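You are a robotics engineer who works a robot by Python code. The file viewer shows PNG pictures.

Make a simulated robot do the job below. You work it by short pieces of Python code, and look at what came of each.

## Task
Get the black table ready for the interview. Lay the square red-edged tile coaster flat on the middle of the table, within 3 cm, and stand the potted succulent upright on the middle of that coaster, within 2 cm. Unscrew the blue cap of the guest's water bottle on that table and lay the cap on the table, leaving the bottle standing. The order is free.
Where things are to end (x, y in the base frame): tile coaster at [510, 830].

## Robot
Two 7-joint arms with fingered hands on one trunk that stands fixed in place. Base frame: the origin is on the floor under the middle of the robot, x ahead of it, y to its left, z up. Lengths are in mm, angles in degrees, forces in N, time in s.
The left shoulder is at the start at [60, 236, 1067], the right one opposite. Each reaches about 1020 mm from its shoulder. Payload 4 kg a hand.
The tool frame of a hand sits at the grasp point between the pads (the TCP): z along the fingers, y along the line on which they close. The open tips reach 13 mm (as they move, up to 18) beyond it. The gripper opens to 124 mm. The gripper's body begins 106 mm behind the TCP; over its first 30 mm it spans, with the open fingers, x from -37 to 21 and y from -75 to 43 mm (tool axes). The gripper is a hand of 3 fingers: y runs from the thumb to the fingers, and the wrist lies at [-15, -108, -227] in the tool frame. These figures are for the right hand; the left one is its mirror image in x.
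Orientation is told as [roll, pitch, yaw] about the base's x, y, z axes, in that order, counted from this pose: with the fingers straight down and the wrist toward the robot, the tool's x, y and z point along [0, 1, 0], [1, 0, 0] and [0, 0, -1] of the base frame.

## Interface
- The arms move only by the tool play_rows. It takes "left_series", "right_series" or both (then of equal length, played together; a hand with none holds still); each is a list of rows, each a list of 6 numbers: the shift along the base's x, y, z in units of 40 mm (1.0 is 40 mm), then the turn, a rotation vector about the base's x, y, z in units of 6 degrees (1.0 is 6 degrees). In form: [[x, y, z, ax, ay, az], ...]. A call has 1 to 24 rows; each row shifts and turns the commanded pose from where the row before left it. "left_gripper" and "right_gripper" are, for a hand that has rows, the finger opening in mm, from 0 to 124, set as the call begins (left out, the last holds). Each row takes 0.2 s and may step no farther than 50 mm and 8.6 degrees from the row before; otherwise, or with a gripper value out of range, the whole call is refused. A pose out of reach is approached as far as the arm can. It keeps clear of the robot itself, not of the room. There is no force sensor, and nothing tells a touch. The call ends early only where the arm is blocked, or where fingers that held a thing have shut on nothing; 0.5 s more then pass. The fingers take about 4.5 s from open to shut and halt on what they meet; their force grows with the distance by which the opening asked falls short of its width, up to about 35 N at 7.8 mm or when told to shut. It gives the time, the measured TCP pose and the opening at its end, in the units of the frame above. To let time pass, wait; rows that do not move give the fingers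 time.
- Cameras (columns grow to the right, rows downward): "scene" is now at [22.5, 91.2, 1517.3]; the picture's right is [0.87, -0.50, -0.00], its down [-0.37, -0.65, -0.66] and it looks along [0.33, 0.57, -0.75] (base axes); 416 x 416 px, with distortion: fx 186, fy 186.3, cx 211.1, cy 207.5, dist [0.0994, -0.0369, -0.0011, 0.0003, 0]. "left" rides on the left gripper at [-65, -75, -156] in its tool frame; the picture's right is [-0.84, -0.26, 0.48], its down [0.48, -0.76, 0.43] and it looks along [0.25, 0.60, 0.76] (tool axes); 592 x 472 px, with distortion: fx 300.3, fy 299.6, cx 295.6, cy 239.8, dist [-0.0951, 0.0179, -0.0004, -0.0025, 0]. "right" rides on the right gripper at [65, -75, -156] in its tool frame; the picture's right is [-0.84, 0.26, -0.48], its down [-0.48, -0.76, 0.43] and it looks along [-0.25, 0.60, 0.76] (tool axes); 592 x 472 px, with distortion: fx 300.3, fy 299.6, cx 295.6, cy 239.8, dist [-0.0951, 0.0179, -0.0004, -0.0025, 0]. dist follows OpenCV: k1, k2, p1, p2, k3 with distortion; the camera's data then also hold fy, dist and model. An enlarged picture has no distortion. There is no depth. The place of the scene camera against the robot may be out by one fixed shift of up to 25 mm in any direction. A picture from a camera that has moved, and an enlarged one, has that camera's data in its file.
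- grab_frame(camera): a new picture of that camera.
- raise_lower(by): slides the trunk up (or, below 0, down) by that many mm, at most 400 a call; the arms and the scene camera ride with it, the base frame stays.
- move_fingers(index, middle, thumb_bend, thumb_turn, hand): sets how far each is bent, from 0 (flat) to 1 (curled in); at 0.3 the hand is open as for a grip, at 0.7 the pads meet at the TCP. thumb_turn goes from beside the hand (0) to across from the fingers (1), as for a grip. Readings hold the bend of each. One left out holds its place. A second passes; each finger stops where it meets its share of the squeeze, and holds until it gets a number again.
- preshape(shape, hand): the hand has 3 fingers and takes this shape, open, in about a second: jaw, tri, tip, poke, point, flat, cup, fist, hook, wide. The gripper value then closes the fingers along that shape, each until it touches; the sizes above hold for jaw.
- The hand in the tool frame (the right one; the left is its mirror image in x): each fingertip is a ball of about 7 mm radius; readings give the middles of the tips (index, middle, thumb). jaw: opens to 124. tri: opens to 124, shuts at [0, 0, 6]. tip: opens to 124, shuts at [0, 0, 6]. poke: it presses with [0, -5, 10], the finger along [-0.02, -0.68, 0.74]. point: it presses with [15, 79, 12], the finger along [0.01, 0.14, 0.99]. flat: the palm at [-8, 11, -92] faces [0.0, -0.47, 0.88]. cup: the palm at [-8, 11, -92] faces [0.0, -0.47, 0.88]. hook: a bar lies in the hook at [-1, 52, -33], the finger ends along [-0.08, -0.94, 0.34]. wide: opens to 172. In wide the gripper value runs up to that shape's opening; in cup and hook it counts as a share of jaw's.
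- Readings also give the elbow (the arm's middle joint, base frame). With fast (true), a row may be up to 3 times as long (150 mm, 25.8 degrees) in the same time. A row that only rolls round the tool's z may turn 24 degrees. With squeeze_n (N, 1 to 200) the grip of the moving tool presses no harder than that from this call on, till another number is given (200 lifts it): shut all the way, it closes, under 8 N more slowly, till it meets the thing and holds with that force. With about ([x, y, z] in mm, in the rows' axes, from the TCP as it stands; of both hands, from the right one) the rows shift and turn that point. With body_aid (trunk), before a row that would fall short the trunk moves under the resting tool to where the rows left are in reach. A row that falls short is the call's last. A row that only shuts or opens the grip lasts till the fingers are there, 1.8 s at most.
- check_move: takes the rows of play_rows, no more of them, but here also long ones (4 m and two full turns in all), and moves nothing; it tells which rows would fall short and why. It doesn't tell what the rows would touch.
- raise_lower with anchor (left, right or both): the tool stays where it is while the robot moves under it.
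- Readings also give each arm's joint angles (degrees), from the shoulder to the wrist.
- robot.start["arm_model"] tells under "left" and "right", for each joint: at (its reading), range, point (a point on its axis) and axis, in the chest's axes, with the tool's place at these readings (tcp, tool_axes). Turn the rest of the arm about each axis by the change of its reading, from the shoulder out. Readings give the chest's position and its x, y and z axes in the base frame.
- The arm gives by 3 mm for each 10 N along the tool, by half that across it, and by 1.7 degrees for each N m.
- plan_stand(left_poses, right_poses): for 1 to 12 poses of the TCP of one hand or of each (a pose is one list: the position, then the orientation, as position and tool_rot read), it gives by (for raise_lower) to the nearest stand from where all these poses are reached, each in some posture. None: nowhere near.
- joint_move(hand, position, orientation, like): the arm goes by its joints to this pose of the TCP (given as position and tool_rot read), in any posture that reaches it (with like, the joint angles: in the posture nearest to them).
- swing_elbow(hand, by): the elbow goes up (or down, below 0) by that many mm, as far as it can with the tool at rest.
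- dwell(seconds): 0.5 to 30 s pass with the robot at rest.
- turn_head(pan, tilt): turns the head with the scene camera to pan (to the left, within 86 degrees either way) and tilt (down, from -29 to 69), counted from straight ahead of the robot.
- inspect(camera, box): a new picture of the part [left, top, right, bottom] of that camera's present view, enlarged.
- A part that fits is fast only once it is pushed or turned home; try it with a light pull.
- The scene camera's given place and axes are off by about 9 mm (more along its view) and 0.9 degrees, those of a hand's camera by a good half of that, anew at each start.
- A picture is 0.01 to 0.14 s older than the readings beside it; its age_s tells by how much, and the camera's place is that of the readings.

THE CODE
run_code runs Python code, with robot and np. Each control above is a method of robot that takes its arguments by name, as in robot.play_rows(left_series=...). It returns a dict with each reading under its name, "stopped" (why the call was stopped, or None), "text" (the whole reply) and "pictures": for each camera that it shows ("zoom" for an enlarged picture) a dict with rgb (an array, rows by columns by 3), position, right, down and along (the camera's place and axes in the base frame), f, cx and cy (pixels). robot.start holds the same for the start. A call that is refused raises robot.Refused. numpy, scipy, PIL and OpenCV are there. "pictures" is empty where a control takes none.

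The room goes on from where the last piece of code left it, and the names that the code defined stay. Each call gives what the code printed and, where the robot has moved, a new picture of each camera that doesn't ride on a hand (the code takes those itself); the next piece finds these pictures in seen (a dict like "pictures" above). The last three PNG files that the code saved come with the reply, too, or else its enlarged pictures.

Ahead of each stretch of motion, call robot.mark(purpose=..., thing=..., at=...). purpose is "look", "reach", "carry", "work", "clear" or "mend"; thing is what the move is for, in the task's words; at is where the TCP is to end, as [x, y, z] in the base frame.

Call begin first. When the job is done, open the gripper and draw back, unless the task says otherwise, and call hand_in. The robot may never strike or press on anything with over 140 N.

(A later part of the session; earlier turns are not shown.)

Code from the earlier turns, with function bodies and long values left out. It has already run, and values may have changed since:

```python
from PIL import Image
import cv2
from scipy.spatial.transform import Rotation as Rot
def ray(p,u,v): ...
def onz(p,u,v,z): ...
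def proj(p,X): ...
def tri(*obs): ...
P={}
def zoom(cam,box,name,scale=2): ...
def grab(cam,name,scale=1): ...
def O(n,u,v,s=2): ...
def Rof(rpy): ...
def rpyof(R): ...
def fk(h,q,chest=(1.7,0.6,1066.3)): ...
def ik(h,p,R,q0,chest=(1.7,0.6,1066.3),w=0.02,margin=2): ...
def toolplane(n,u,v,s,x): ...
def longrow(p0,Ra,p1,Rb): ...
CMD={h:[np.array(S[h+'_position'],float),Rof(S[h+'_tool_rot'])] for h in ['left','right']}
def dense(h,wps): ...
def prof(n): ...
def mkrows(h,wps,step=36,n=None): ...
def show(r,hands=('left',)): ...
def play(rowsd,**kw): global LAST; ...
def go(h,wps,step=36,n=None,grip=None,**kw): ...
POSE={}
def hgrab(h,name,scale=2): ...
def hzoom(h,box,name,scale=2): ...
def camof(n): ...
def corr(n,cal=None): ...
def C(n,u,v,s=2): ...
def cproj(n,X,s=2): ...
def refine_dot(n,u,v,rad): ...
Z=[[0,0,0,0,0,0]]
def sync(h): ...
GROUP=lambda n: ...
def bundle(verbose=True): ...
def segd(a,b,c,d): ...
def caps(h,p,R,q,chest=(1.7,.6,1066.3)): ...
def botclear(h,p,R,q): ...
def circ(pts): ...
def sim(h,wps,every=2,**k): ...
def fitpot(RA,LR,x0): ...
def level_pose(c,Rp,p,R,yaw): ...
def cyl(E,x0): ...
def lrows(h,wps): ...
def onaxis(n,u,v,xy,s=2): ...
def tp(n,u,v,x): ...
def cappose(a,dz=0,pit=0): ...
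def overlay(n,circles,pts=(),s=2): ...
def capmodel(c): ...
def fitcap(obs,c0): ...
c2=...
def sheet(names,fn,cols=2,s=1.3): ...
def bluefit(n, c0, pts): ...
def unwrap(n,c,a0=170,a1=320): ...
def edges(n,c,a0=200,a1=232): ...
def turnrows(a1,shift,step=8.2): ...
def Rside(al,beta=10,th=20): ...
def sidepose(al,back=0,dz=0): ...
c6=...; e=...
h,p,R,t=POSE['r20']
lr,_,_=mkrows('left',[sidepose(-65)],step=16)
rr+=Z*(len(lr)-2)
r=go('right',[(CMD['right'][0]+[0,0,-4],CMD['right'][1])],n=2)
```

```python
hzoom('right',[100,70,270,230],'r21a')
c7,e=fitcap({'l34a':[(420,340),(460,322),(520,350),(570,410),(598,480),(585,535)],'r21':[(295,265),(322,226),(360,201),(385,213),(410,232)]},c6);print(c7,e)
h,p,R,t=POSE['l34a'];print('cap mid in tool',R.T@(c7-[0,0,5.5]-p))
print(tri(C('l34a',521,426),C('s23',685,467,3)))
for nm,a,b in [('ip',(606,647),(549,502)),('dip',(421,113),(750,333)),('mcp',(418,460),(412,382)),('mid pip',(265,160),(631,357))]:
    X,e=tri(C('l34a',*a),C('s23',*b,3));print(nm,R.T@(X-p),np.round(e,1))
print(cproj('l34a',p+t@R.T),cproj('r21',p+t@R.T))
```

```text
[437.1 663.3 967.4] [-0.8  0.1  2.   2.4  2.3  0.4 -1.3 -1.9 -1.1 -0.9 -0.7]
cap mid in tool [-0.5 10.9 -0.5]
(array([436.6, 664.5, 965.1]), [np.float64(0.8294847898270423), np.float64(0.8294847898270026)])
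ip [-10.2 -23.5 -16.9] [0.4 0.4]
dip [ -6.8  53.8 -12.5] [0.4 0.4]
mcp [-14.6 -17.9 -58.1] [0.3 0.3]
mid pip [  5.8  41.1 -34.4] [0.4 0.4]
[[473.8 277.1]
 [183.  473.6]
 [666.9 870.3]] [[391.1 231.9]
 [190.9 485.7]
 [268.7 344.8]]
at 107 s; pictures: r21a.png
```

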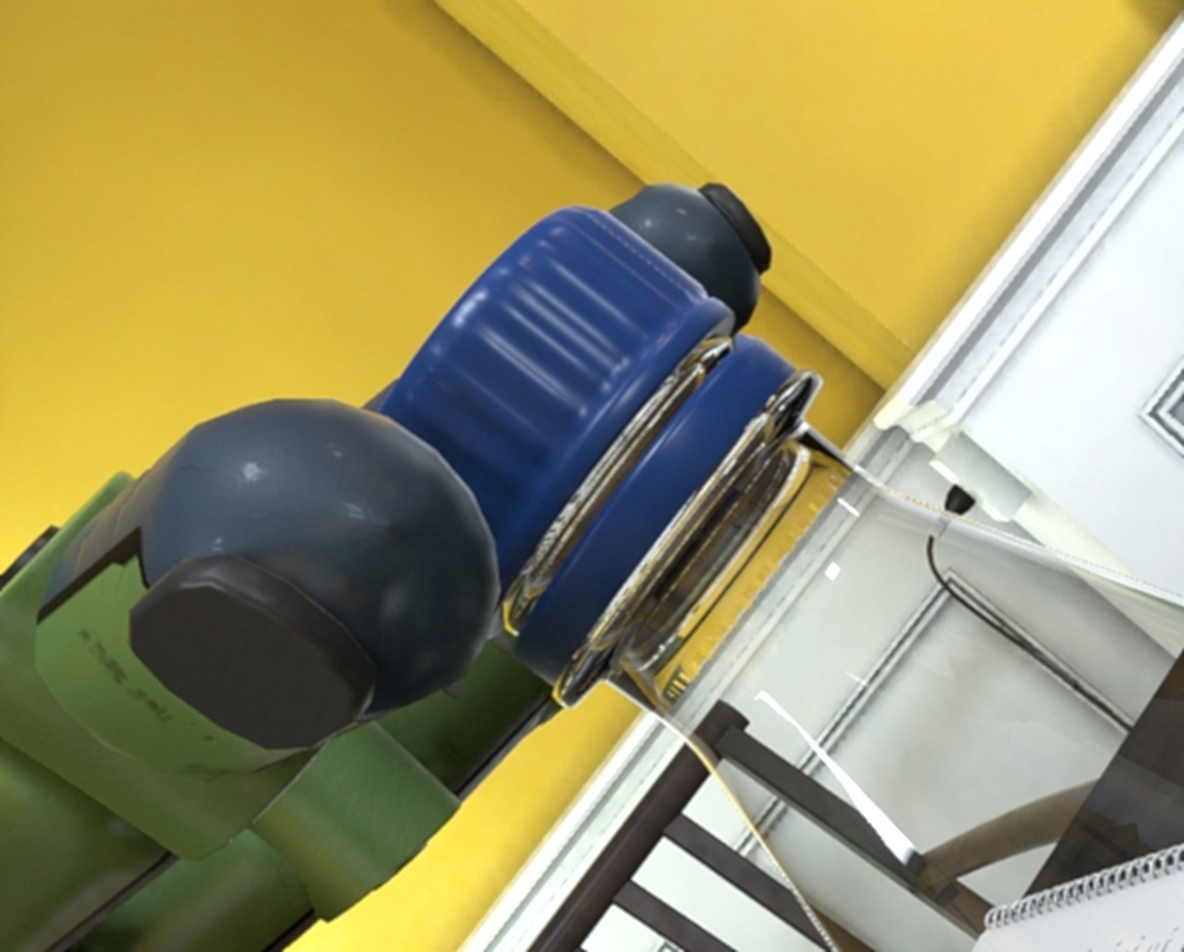

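```python
r=go('left',[(CMD['left'][0]+R@[.6,4.5,3.6],CMD['left'][1])],n=2,grip=0,squeeze_n=200)
r=play({'left':Z})
hzoom('left',[230,210,400,390],'l35a');hzoom('right',[130,90,240,195],'r22z');zoom('scene',[205,160,245,195],'s24',3);show(r,['right'])
```

```text
t 108.3 stopped None chest [0.5, 3.1, 1065.9]
left [435.6, 656.6, 959.9] [-80.4, -3.1, 24.6] cmd [437.  656.5 960.7] [-80.6  -3.4  24.7] open 44.1 [0.59, 0.93, 0.53, 1.0]
  tips [[0.4, 25.0, 4.7], [9.4, -6.2, -57.3], [-1.3, -32.4, 8.0]] q [82.2, 38.0, 14.6, 86.8, 67.3, 81.3, -59.2] elbow [106.4, 588.1, 1244.5]
  tips base [[460.3, 662.9, 960.1], [405.8, 706.8, 959.9], [409.6, 635.8, 958.1]]
t 109.2 stopped None chest [0.5, 3.2, 1065.9]
left [435.2, 656.2, 959.9] [-80.4, -3.2, 24.9] cmd [437.  656.5 960.7] [-80.6  -3.4  24.7] open 34.4 [0.62, 0.94, 0.56, 1.0]
  tips [[0.1, 20.0, 4.9], [9.2, -5.1, -61.6], [-0.9, -18.5, 9.8]] q [82.4, 37.9, 14.6, 87.1, 67.6, 81.2, -59.5] elbow [106.7, 587.1, 1243.6]
  tips base [[455.4, 660.3, 960.1], [404.3, 710.5, 960.8], [422.6, 639.5, 958.1]]
t 109.2 stopped None chest [0.5, 3.2, 1065.9]
right [416.9, 697.0, 853.3] [80.2, -1.3, -0.3] cmd [415.9 697.4 849.4] [80. -1.  0.] open 73.8 [0.51, 0.55, 0.41, 1.0]
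  tips [[8.3, 36.6, 3.4], [-8.2, 30.8, 3.8], [-0.1, -26.1, 9.9]] q [-72.5, 113.3, -23.3, 22.3, 58.8, -23.0, 47.6] elbow [178.3, 139.2, 999.5]
  tips base [[453.3, 701.6, 861.7], [447.9, 699.2, 845.3], [390.9, 706.9, 850.9]]
at 109 s; pictures: scene, l35a.png, r22z.png, s24.png
```

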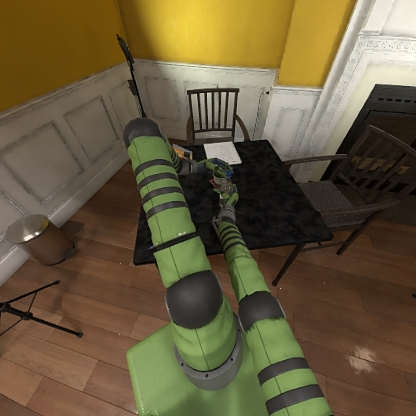

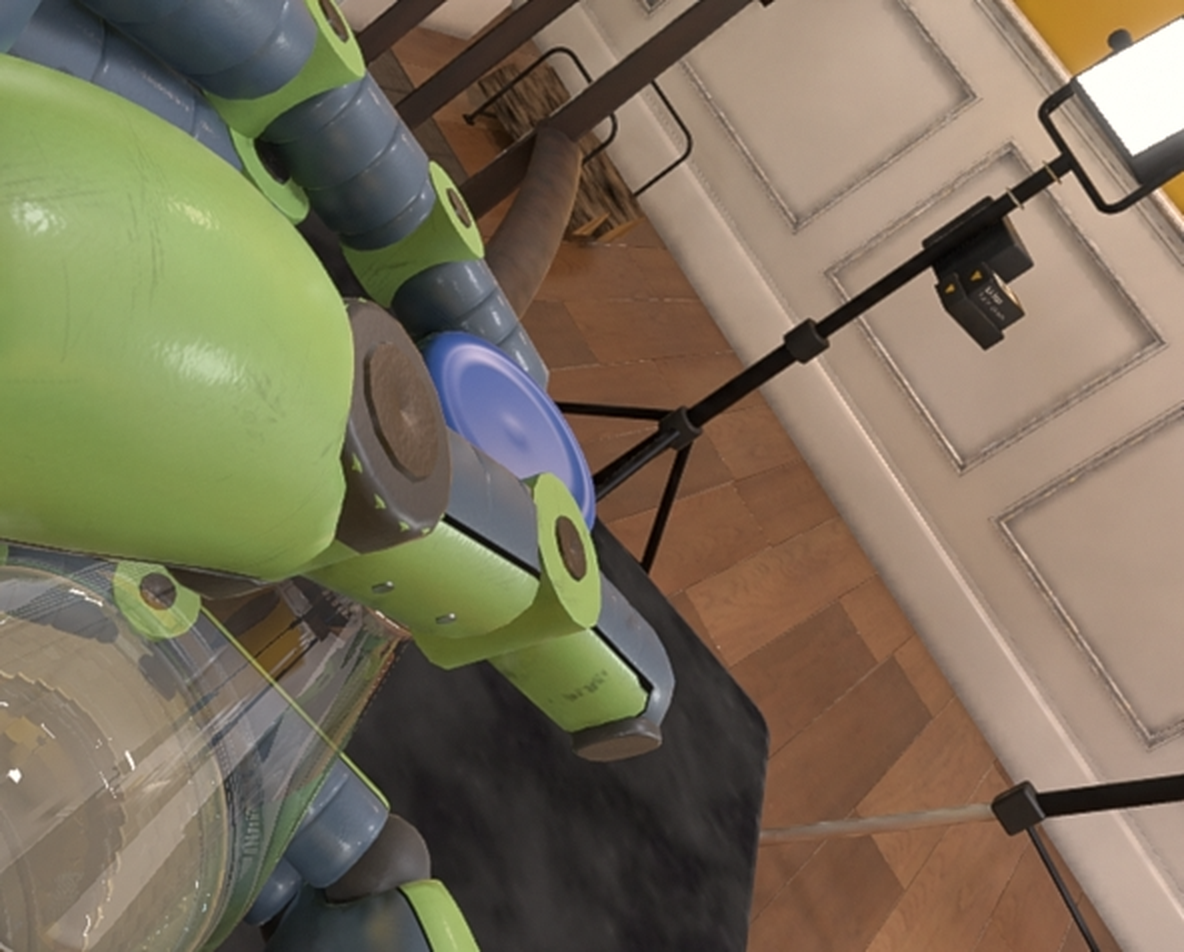

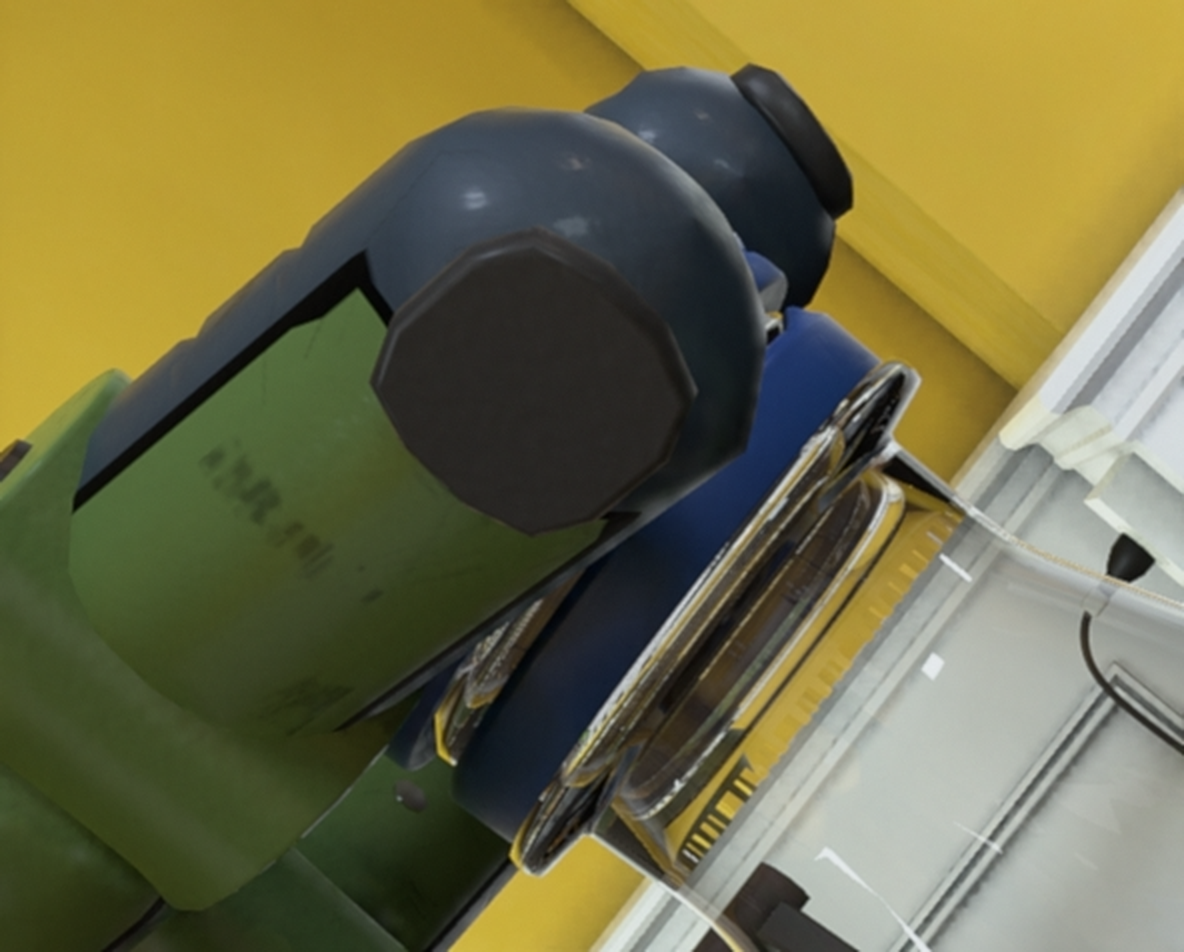

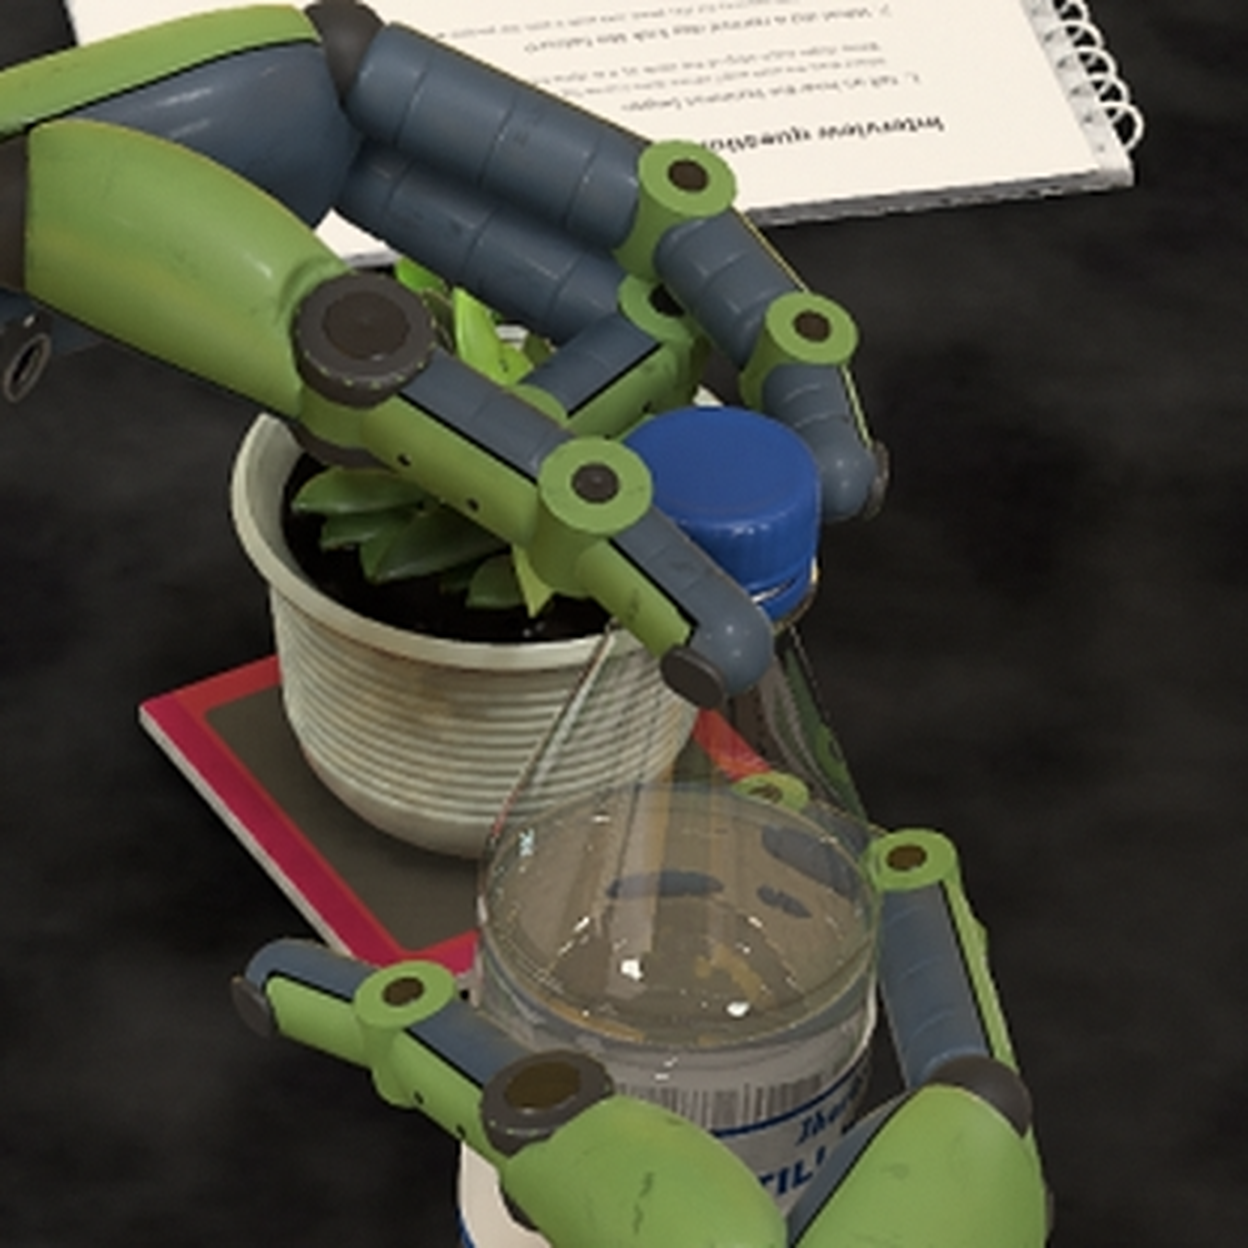

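```python
h,p,R,t=POSE['l35a'];X,e=tri(C('l35a',516,437),C('s24',715,460,3));print(X,e,R.T@(X-[0,0,5.5]-p))
GS=R.T@(X-[0,0,5.5]-p);GS=np.array([0,GS[1],GS[2]])
def spin(da,Gt,shift=(0,0,0),step=8.2):
    n=1
    while np.diff(prof(n)).max()*abs(da)>step:n+=1
    p0,Ra=CMD['left'];c=p0+Ra@Gt;out=[];pp,RR=p0,Ra
    for s in prof(n)[1:]:
        Rn=Rot.from_euler('z',da*s,degrees=True).as_matrix()@Ra;pn=c+np.array(shift)*s-Rn@Gt
        out.append([float(x) for x in longrow(pp,RR,pn,Rn)]);pp,RR=pn,Rn
    return out
robot.mark(purpose='work',thing='blue cap',at=[441,661,960])
r=play({'left':spin(20,GS,(0,0,.2),5.1)})
hzoom('left',[230,210,400,390],'l36a');hzoom('right',[130,90,240,195],'r23z');zoom('scene',[205,160,245,195],'s25',3);show(r,['right'])
```

```text
[437.  665.2 966.4] [np.float64(0.6409393420065306), np.float64(0.6409393420066314)] [ 0.6  5.4 -7.4]
t 110.9 stopped None chest [0.4, 3.0, 1065.9]
left [437.0, 656.1, 958.6] [-80.1, -3.0, 44.3] cmd [440.1 656.4 960.9] [-80.6  -3.4  44.7] open 23.7 [0.59, 0.98, 0.61, 1.0]
  tips [[-1.3, 23.1, 8.0], [9.6, -2.7, -67.9], [-0.2, -17.1, 9.1]] q [87.0, 30.7, 16.3, 105.1, 86.3, 70.2, -72.7] elbow [80.7, 566.2, 1289.8]
  tips base [[459.2, 666.4, 959.7], [387.1, 703.2, 960.7], [431.1, 637.8, 956.3]]
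t 110.9 stopped None chest [0.4, 3.0, 1065.9]
right [417.9, 696.2, 853.1] [79.9, -1.3, 0.6] cmd [415.9 697.4 849.4] [80. -1.  0.] open 53.1 [0.51, 0.55, 0.54, 1.0]
  tips [[7.2, 37.9, 2.6], [-8.4, 31.2, 4.9], [0.1, -29.0, 9.6]] q [-72.1, 113.5, -23.6, 21.6, 57.8, -22.0, 48.2] elbow [181.4, 137.6, 998.6]
  tips base [[455.6, 700.4, 860.6], [449.3, 699.9, 844.7], [388.8, 705.4, 850.9]]
at 111 s; pictures: scene, l36a.png, r23z.png, s25.png
```

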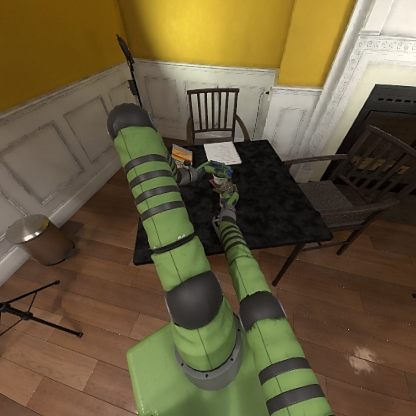

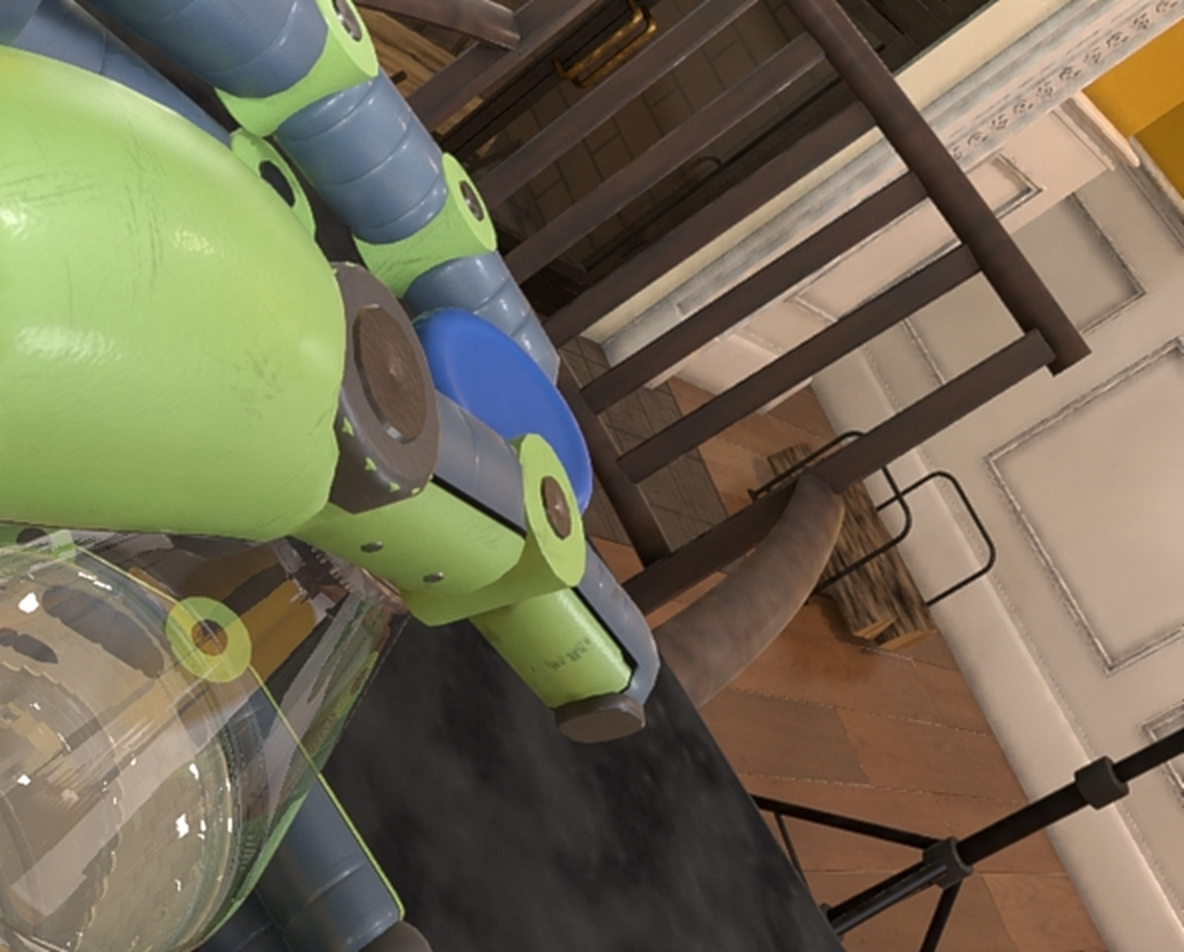

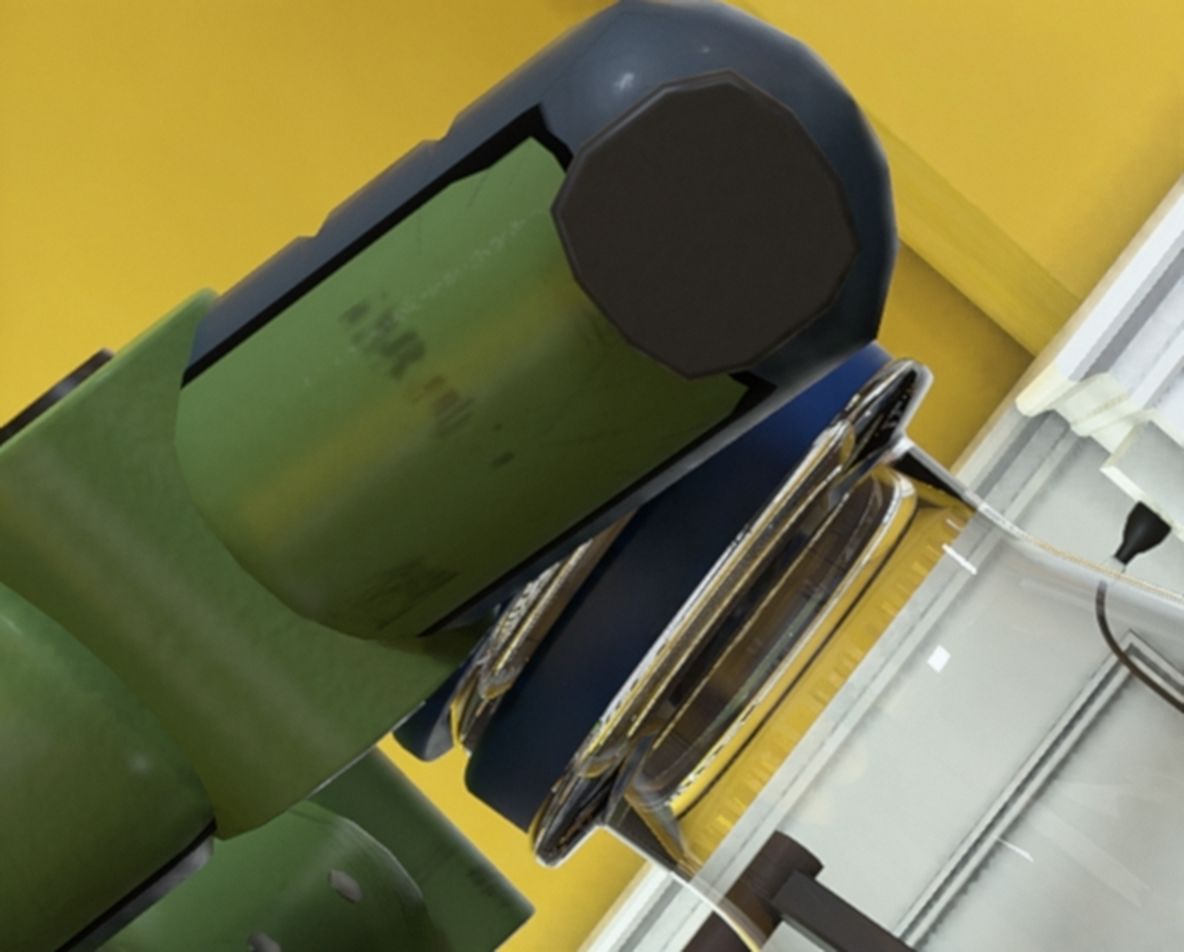

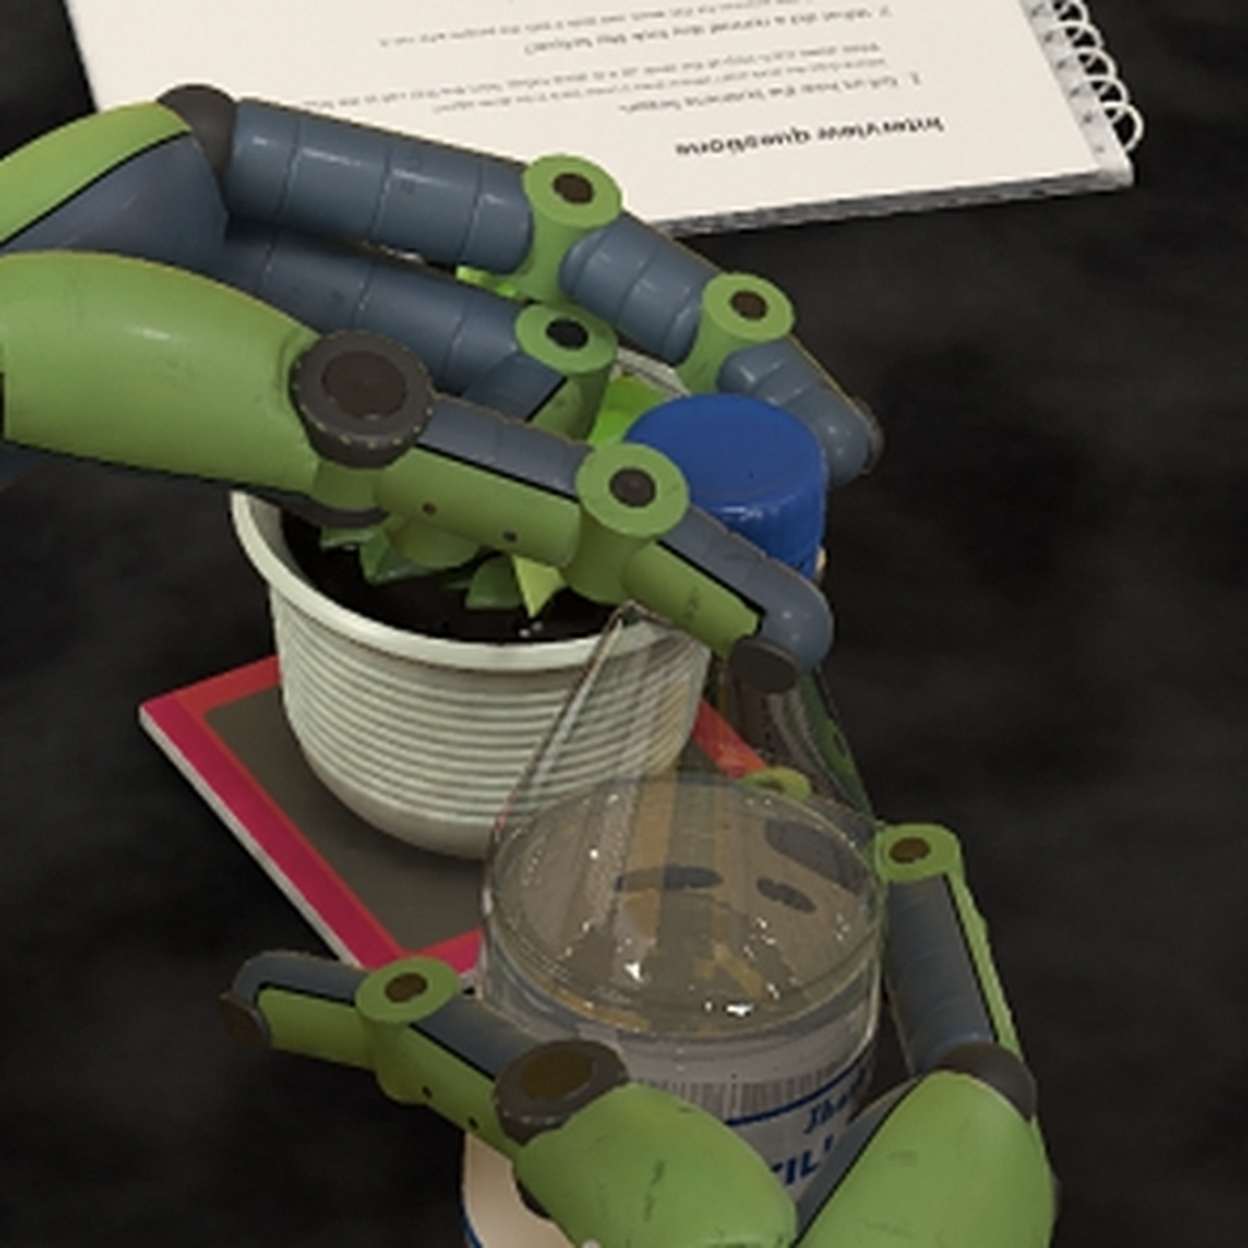

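```python
GS=np.array([0,6.5,-7.5])
r=play({'left':spin(20,GS,(0,0,1.2),5.1)})
hzoom('left',[230,210,400,390],'l37a');hzoom('right',[130,90,240,195],'r24z');zoom('scene',[205,160,245,195],'s26',3);show(r,['right'])
```

```text
t 112.6 stopped None chest [0.9, 2.5, 1066.6]
left [441.2, 656.2, 959.4] [-80.6, -3.1, 63.9] cmd [443.4 657.2 962.1] [-80.6  -3.4  64.7] open 22.9 [0.59, 0.99, 0.61, 1.0]
  tips [[-1.6, 21.7, 6.2], [7.7, -2.6, -68.5], [-0.9, -15.2, 9.1]] q [89.9, 25.9, 19.8, 120.8, 111.6, 65.6, -90.0] elbow [73.9, 548.0, 1315.3]
  tips base [[456.4, 672.8, 961.1], [378.2, 684.0, 962.8], [442.7, 638.6, 958.0]]
t 112.6 stopped None chest [0.9, 2.5, 1066.6]
right [417.5, 696.7, 853.1] [79.9, -1.2, 0.9] cmd [415.9 697.4 849.4] [80. -1.  0.] open 53.5 [0.5, 0.55, 0.53, 1.0]
  tips [[7.9, 38.5, 4.1], [-8.4, 31.2, 4.9], [-1.2, -28.2, 8.9]] q [-72.0, 113.6, -23.7, 21.2, 57.7, -21.5, 48.2] elbow [183.4, 136.1, 996.7]
  tips base [[455.8, 702.7, 861.0], [448.8, 700.5, 844.6], [389.2, 704.8, 849.8]]
at 113 s; pictures: scene, l37a.png, r24z.png, s26.png
```

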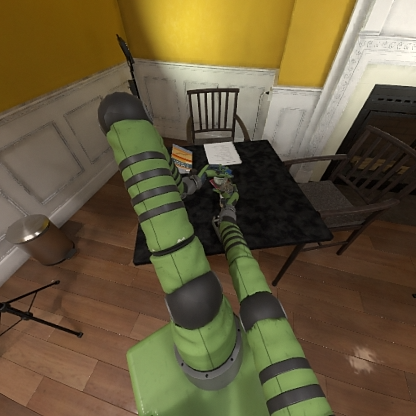

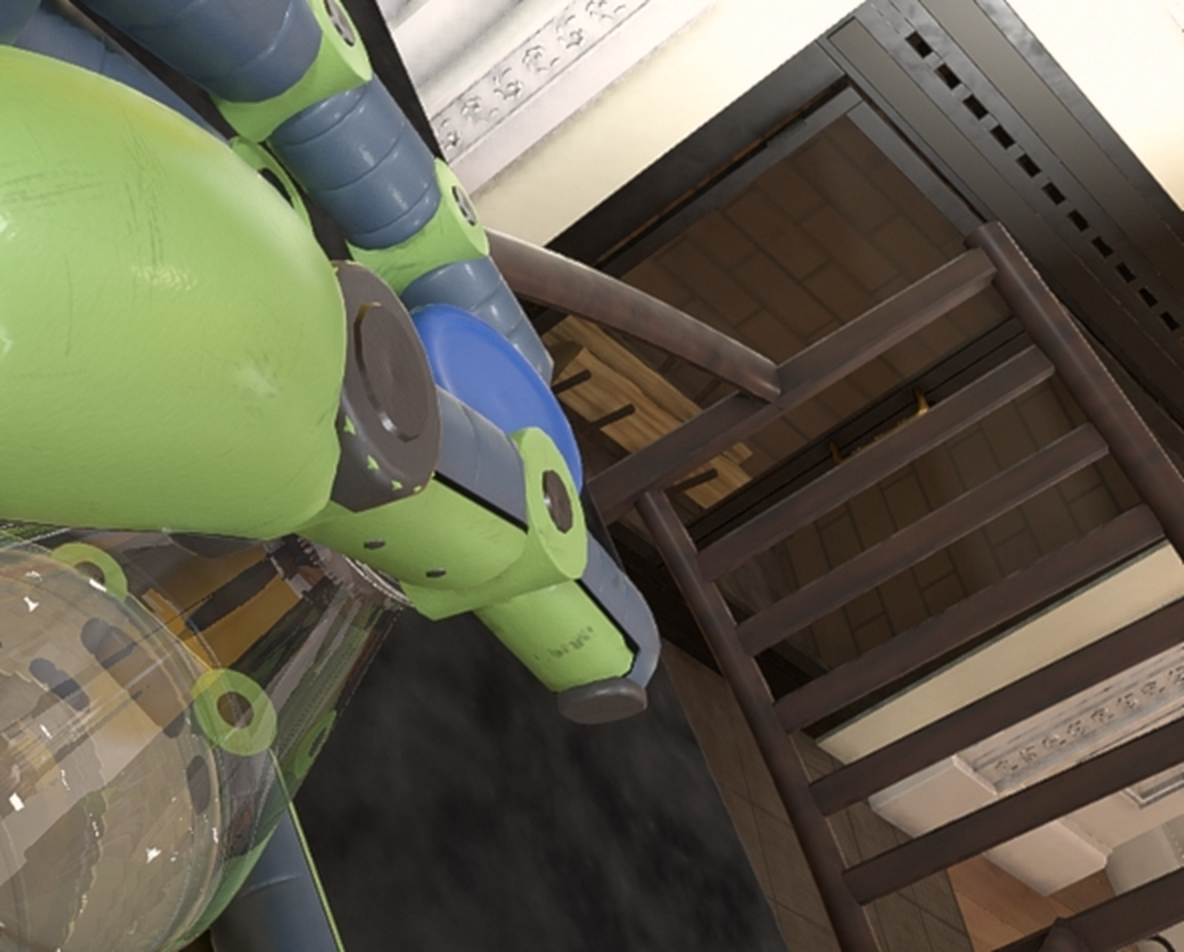

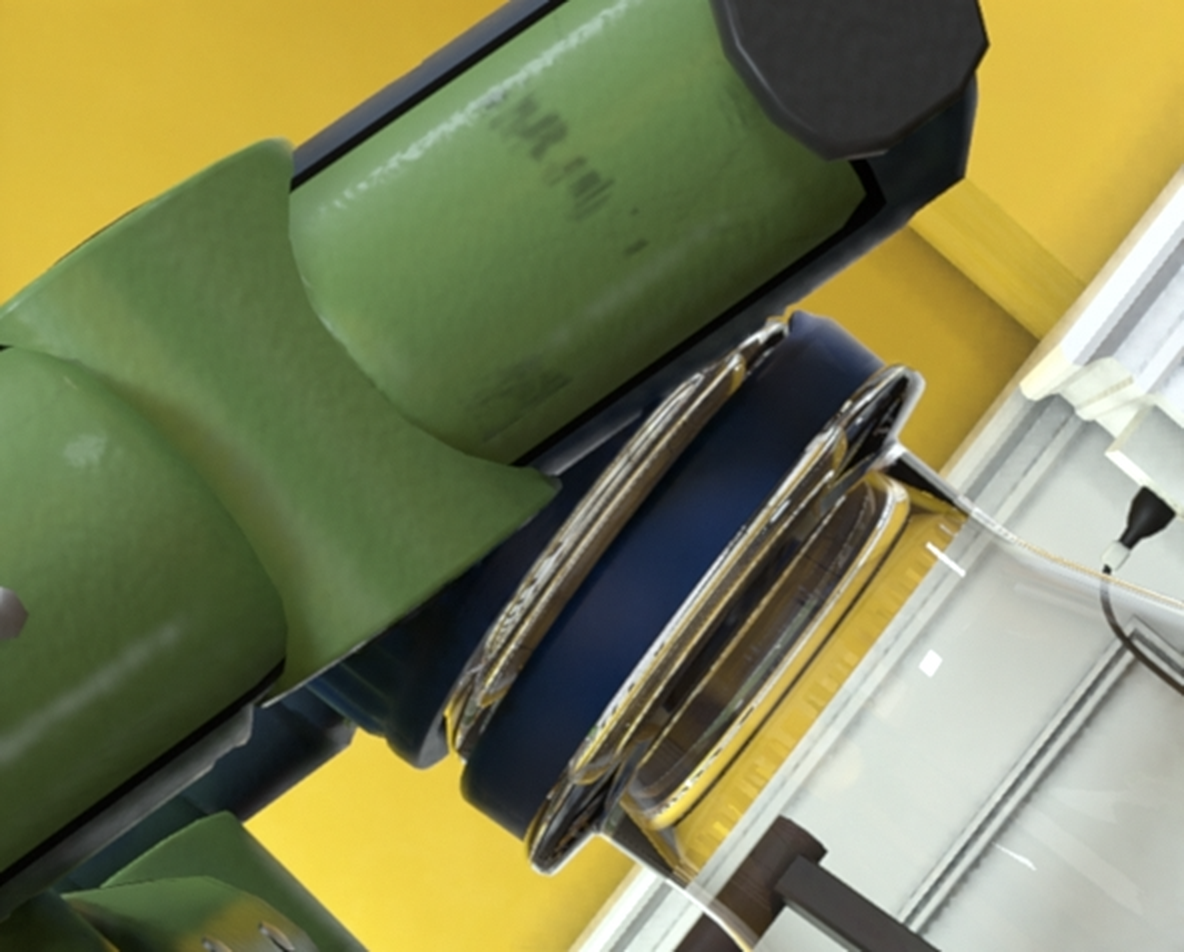

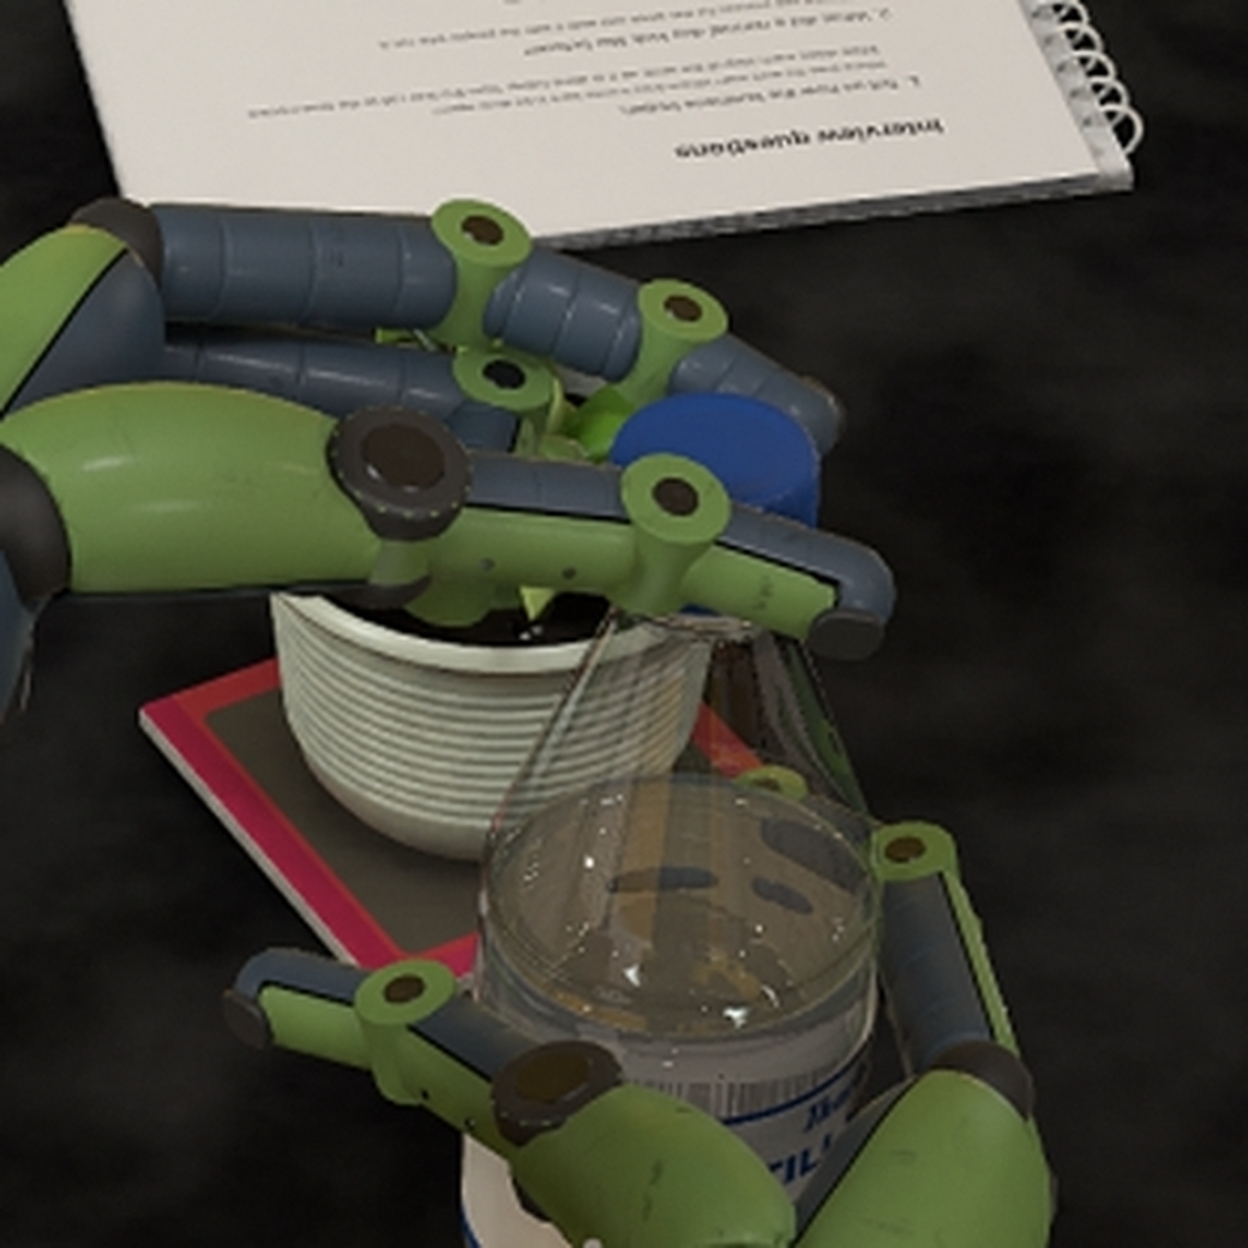

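```python
def align(ref,n,box):
    a=cv2.cvtColor(P[ref]['rgb'],cv2.COLOR_RGB2GRAY).astype(np.float32);b=cv2.cvtColor(P[n]['rgb'],cv2.COLOR_RGB2GRAY).astype(np.float32)
    A=cv2.resize(a,None,fx=4,fy=4,interpolation=cv2.INTER_CUBIC);B=cv2.resize(b,None,fx=4,fy=4,interpolation=cv2.INTER_CUBIC)
    x0,y0,x1,y1=[v*2 for v in box];res=cv2.matchTemplate(B,A[y0:y1,x0:x1],cv2.TM_CCOEFF_NORMED);_,m,_,loc=cv2.minMaxLoc(res)
    return (np.array(loc)-[x0,y0])/4,m
def gapview(names,fn='gap.png'):
    out=[]
    for n in names:
        d,m=align('r22z',n,(500,760,700,880));print(n,d.round(2).tolist(),round(m,2))
        M=np.array([[1/5,0,175+d[0]],[0,1/5,290+d[1]]]);im=cv2.warpAffine(P[n]['rgb'],M,(520,760),flags=cv2.INTER_CUBIC|cv2.WARP_INVERSE_MAP)
        im=(255*(im/255.)**.7).astype(np.uint8);im[::50,:,0]=255;im[:,::50,0]=255;out.append(im)
    Image.fromarray(np.concatenate(out,1)).save(fn)
gapview(['r22z','r23z','r24z'])
```

```text
r22z [0.0, 0.0] 1.0
r23z [6.5, -4.0] 0.79
r24z [4.25, -0.5] 0.78
at 113 s; pictures: gap.png
```

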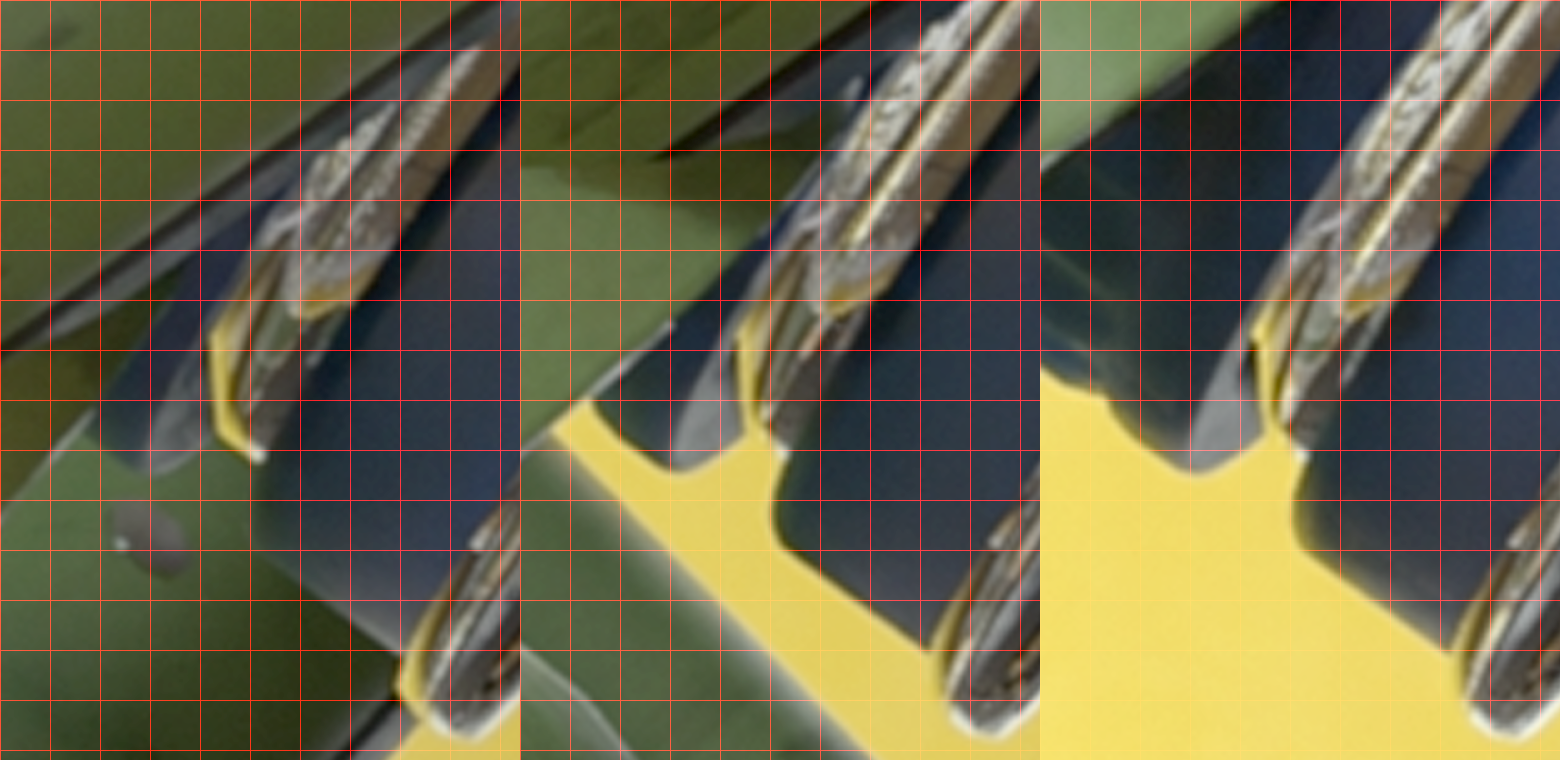

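```python
def boost(n,g=.55):
    im=P[n]['rgb'];im=(255*(im/255.)**g).astype(np.uint8);Image.fromarray(im).resize((im.shape[1]*2,im.shape[0]*2),Image.LANCZOS).save(n+'.png')
hzoom('left',[280,258,330,312],'l37z');hzoom('right',[140,140,190,185],'r24y');boost('r24y');zoom('scene',[219,168,235,184],'s26z',2);boost('s26z',.7)
```

```text
at 113 s; pictures: l37z.png, r24y.png, s26z.png
```

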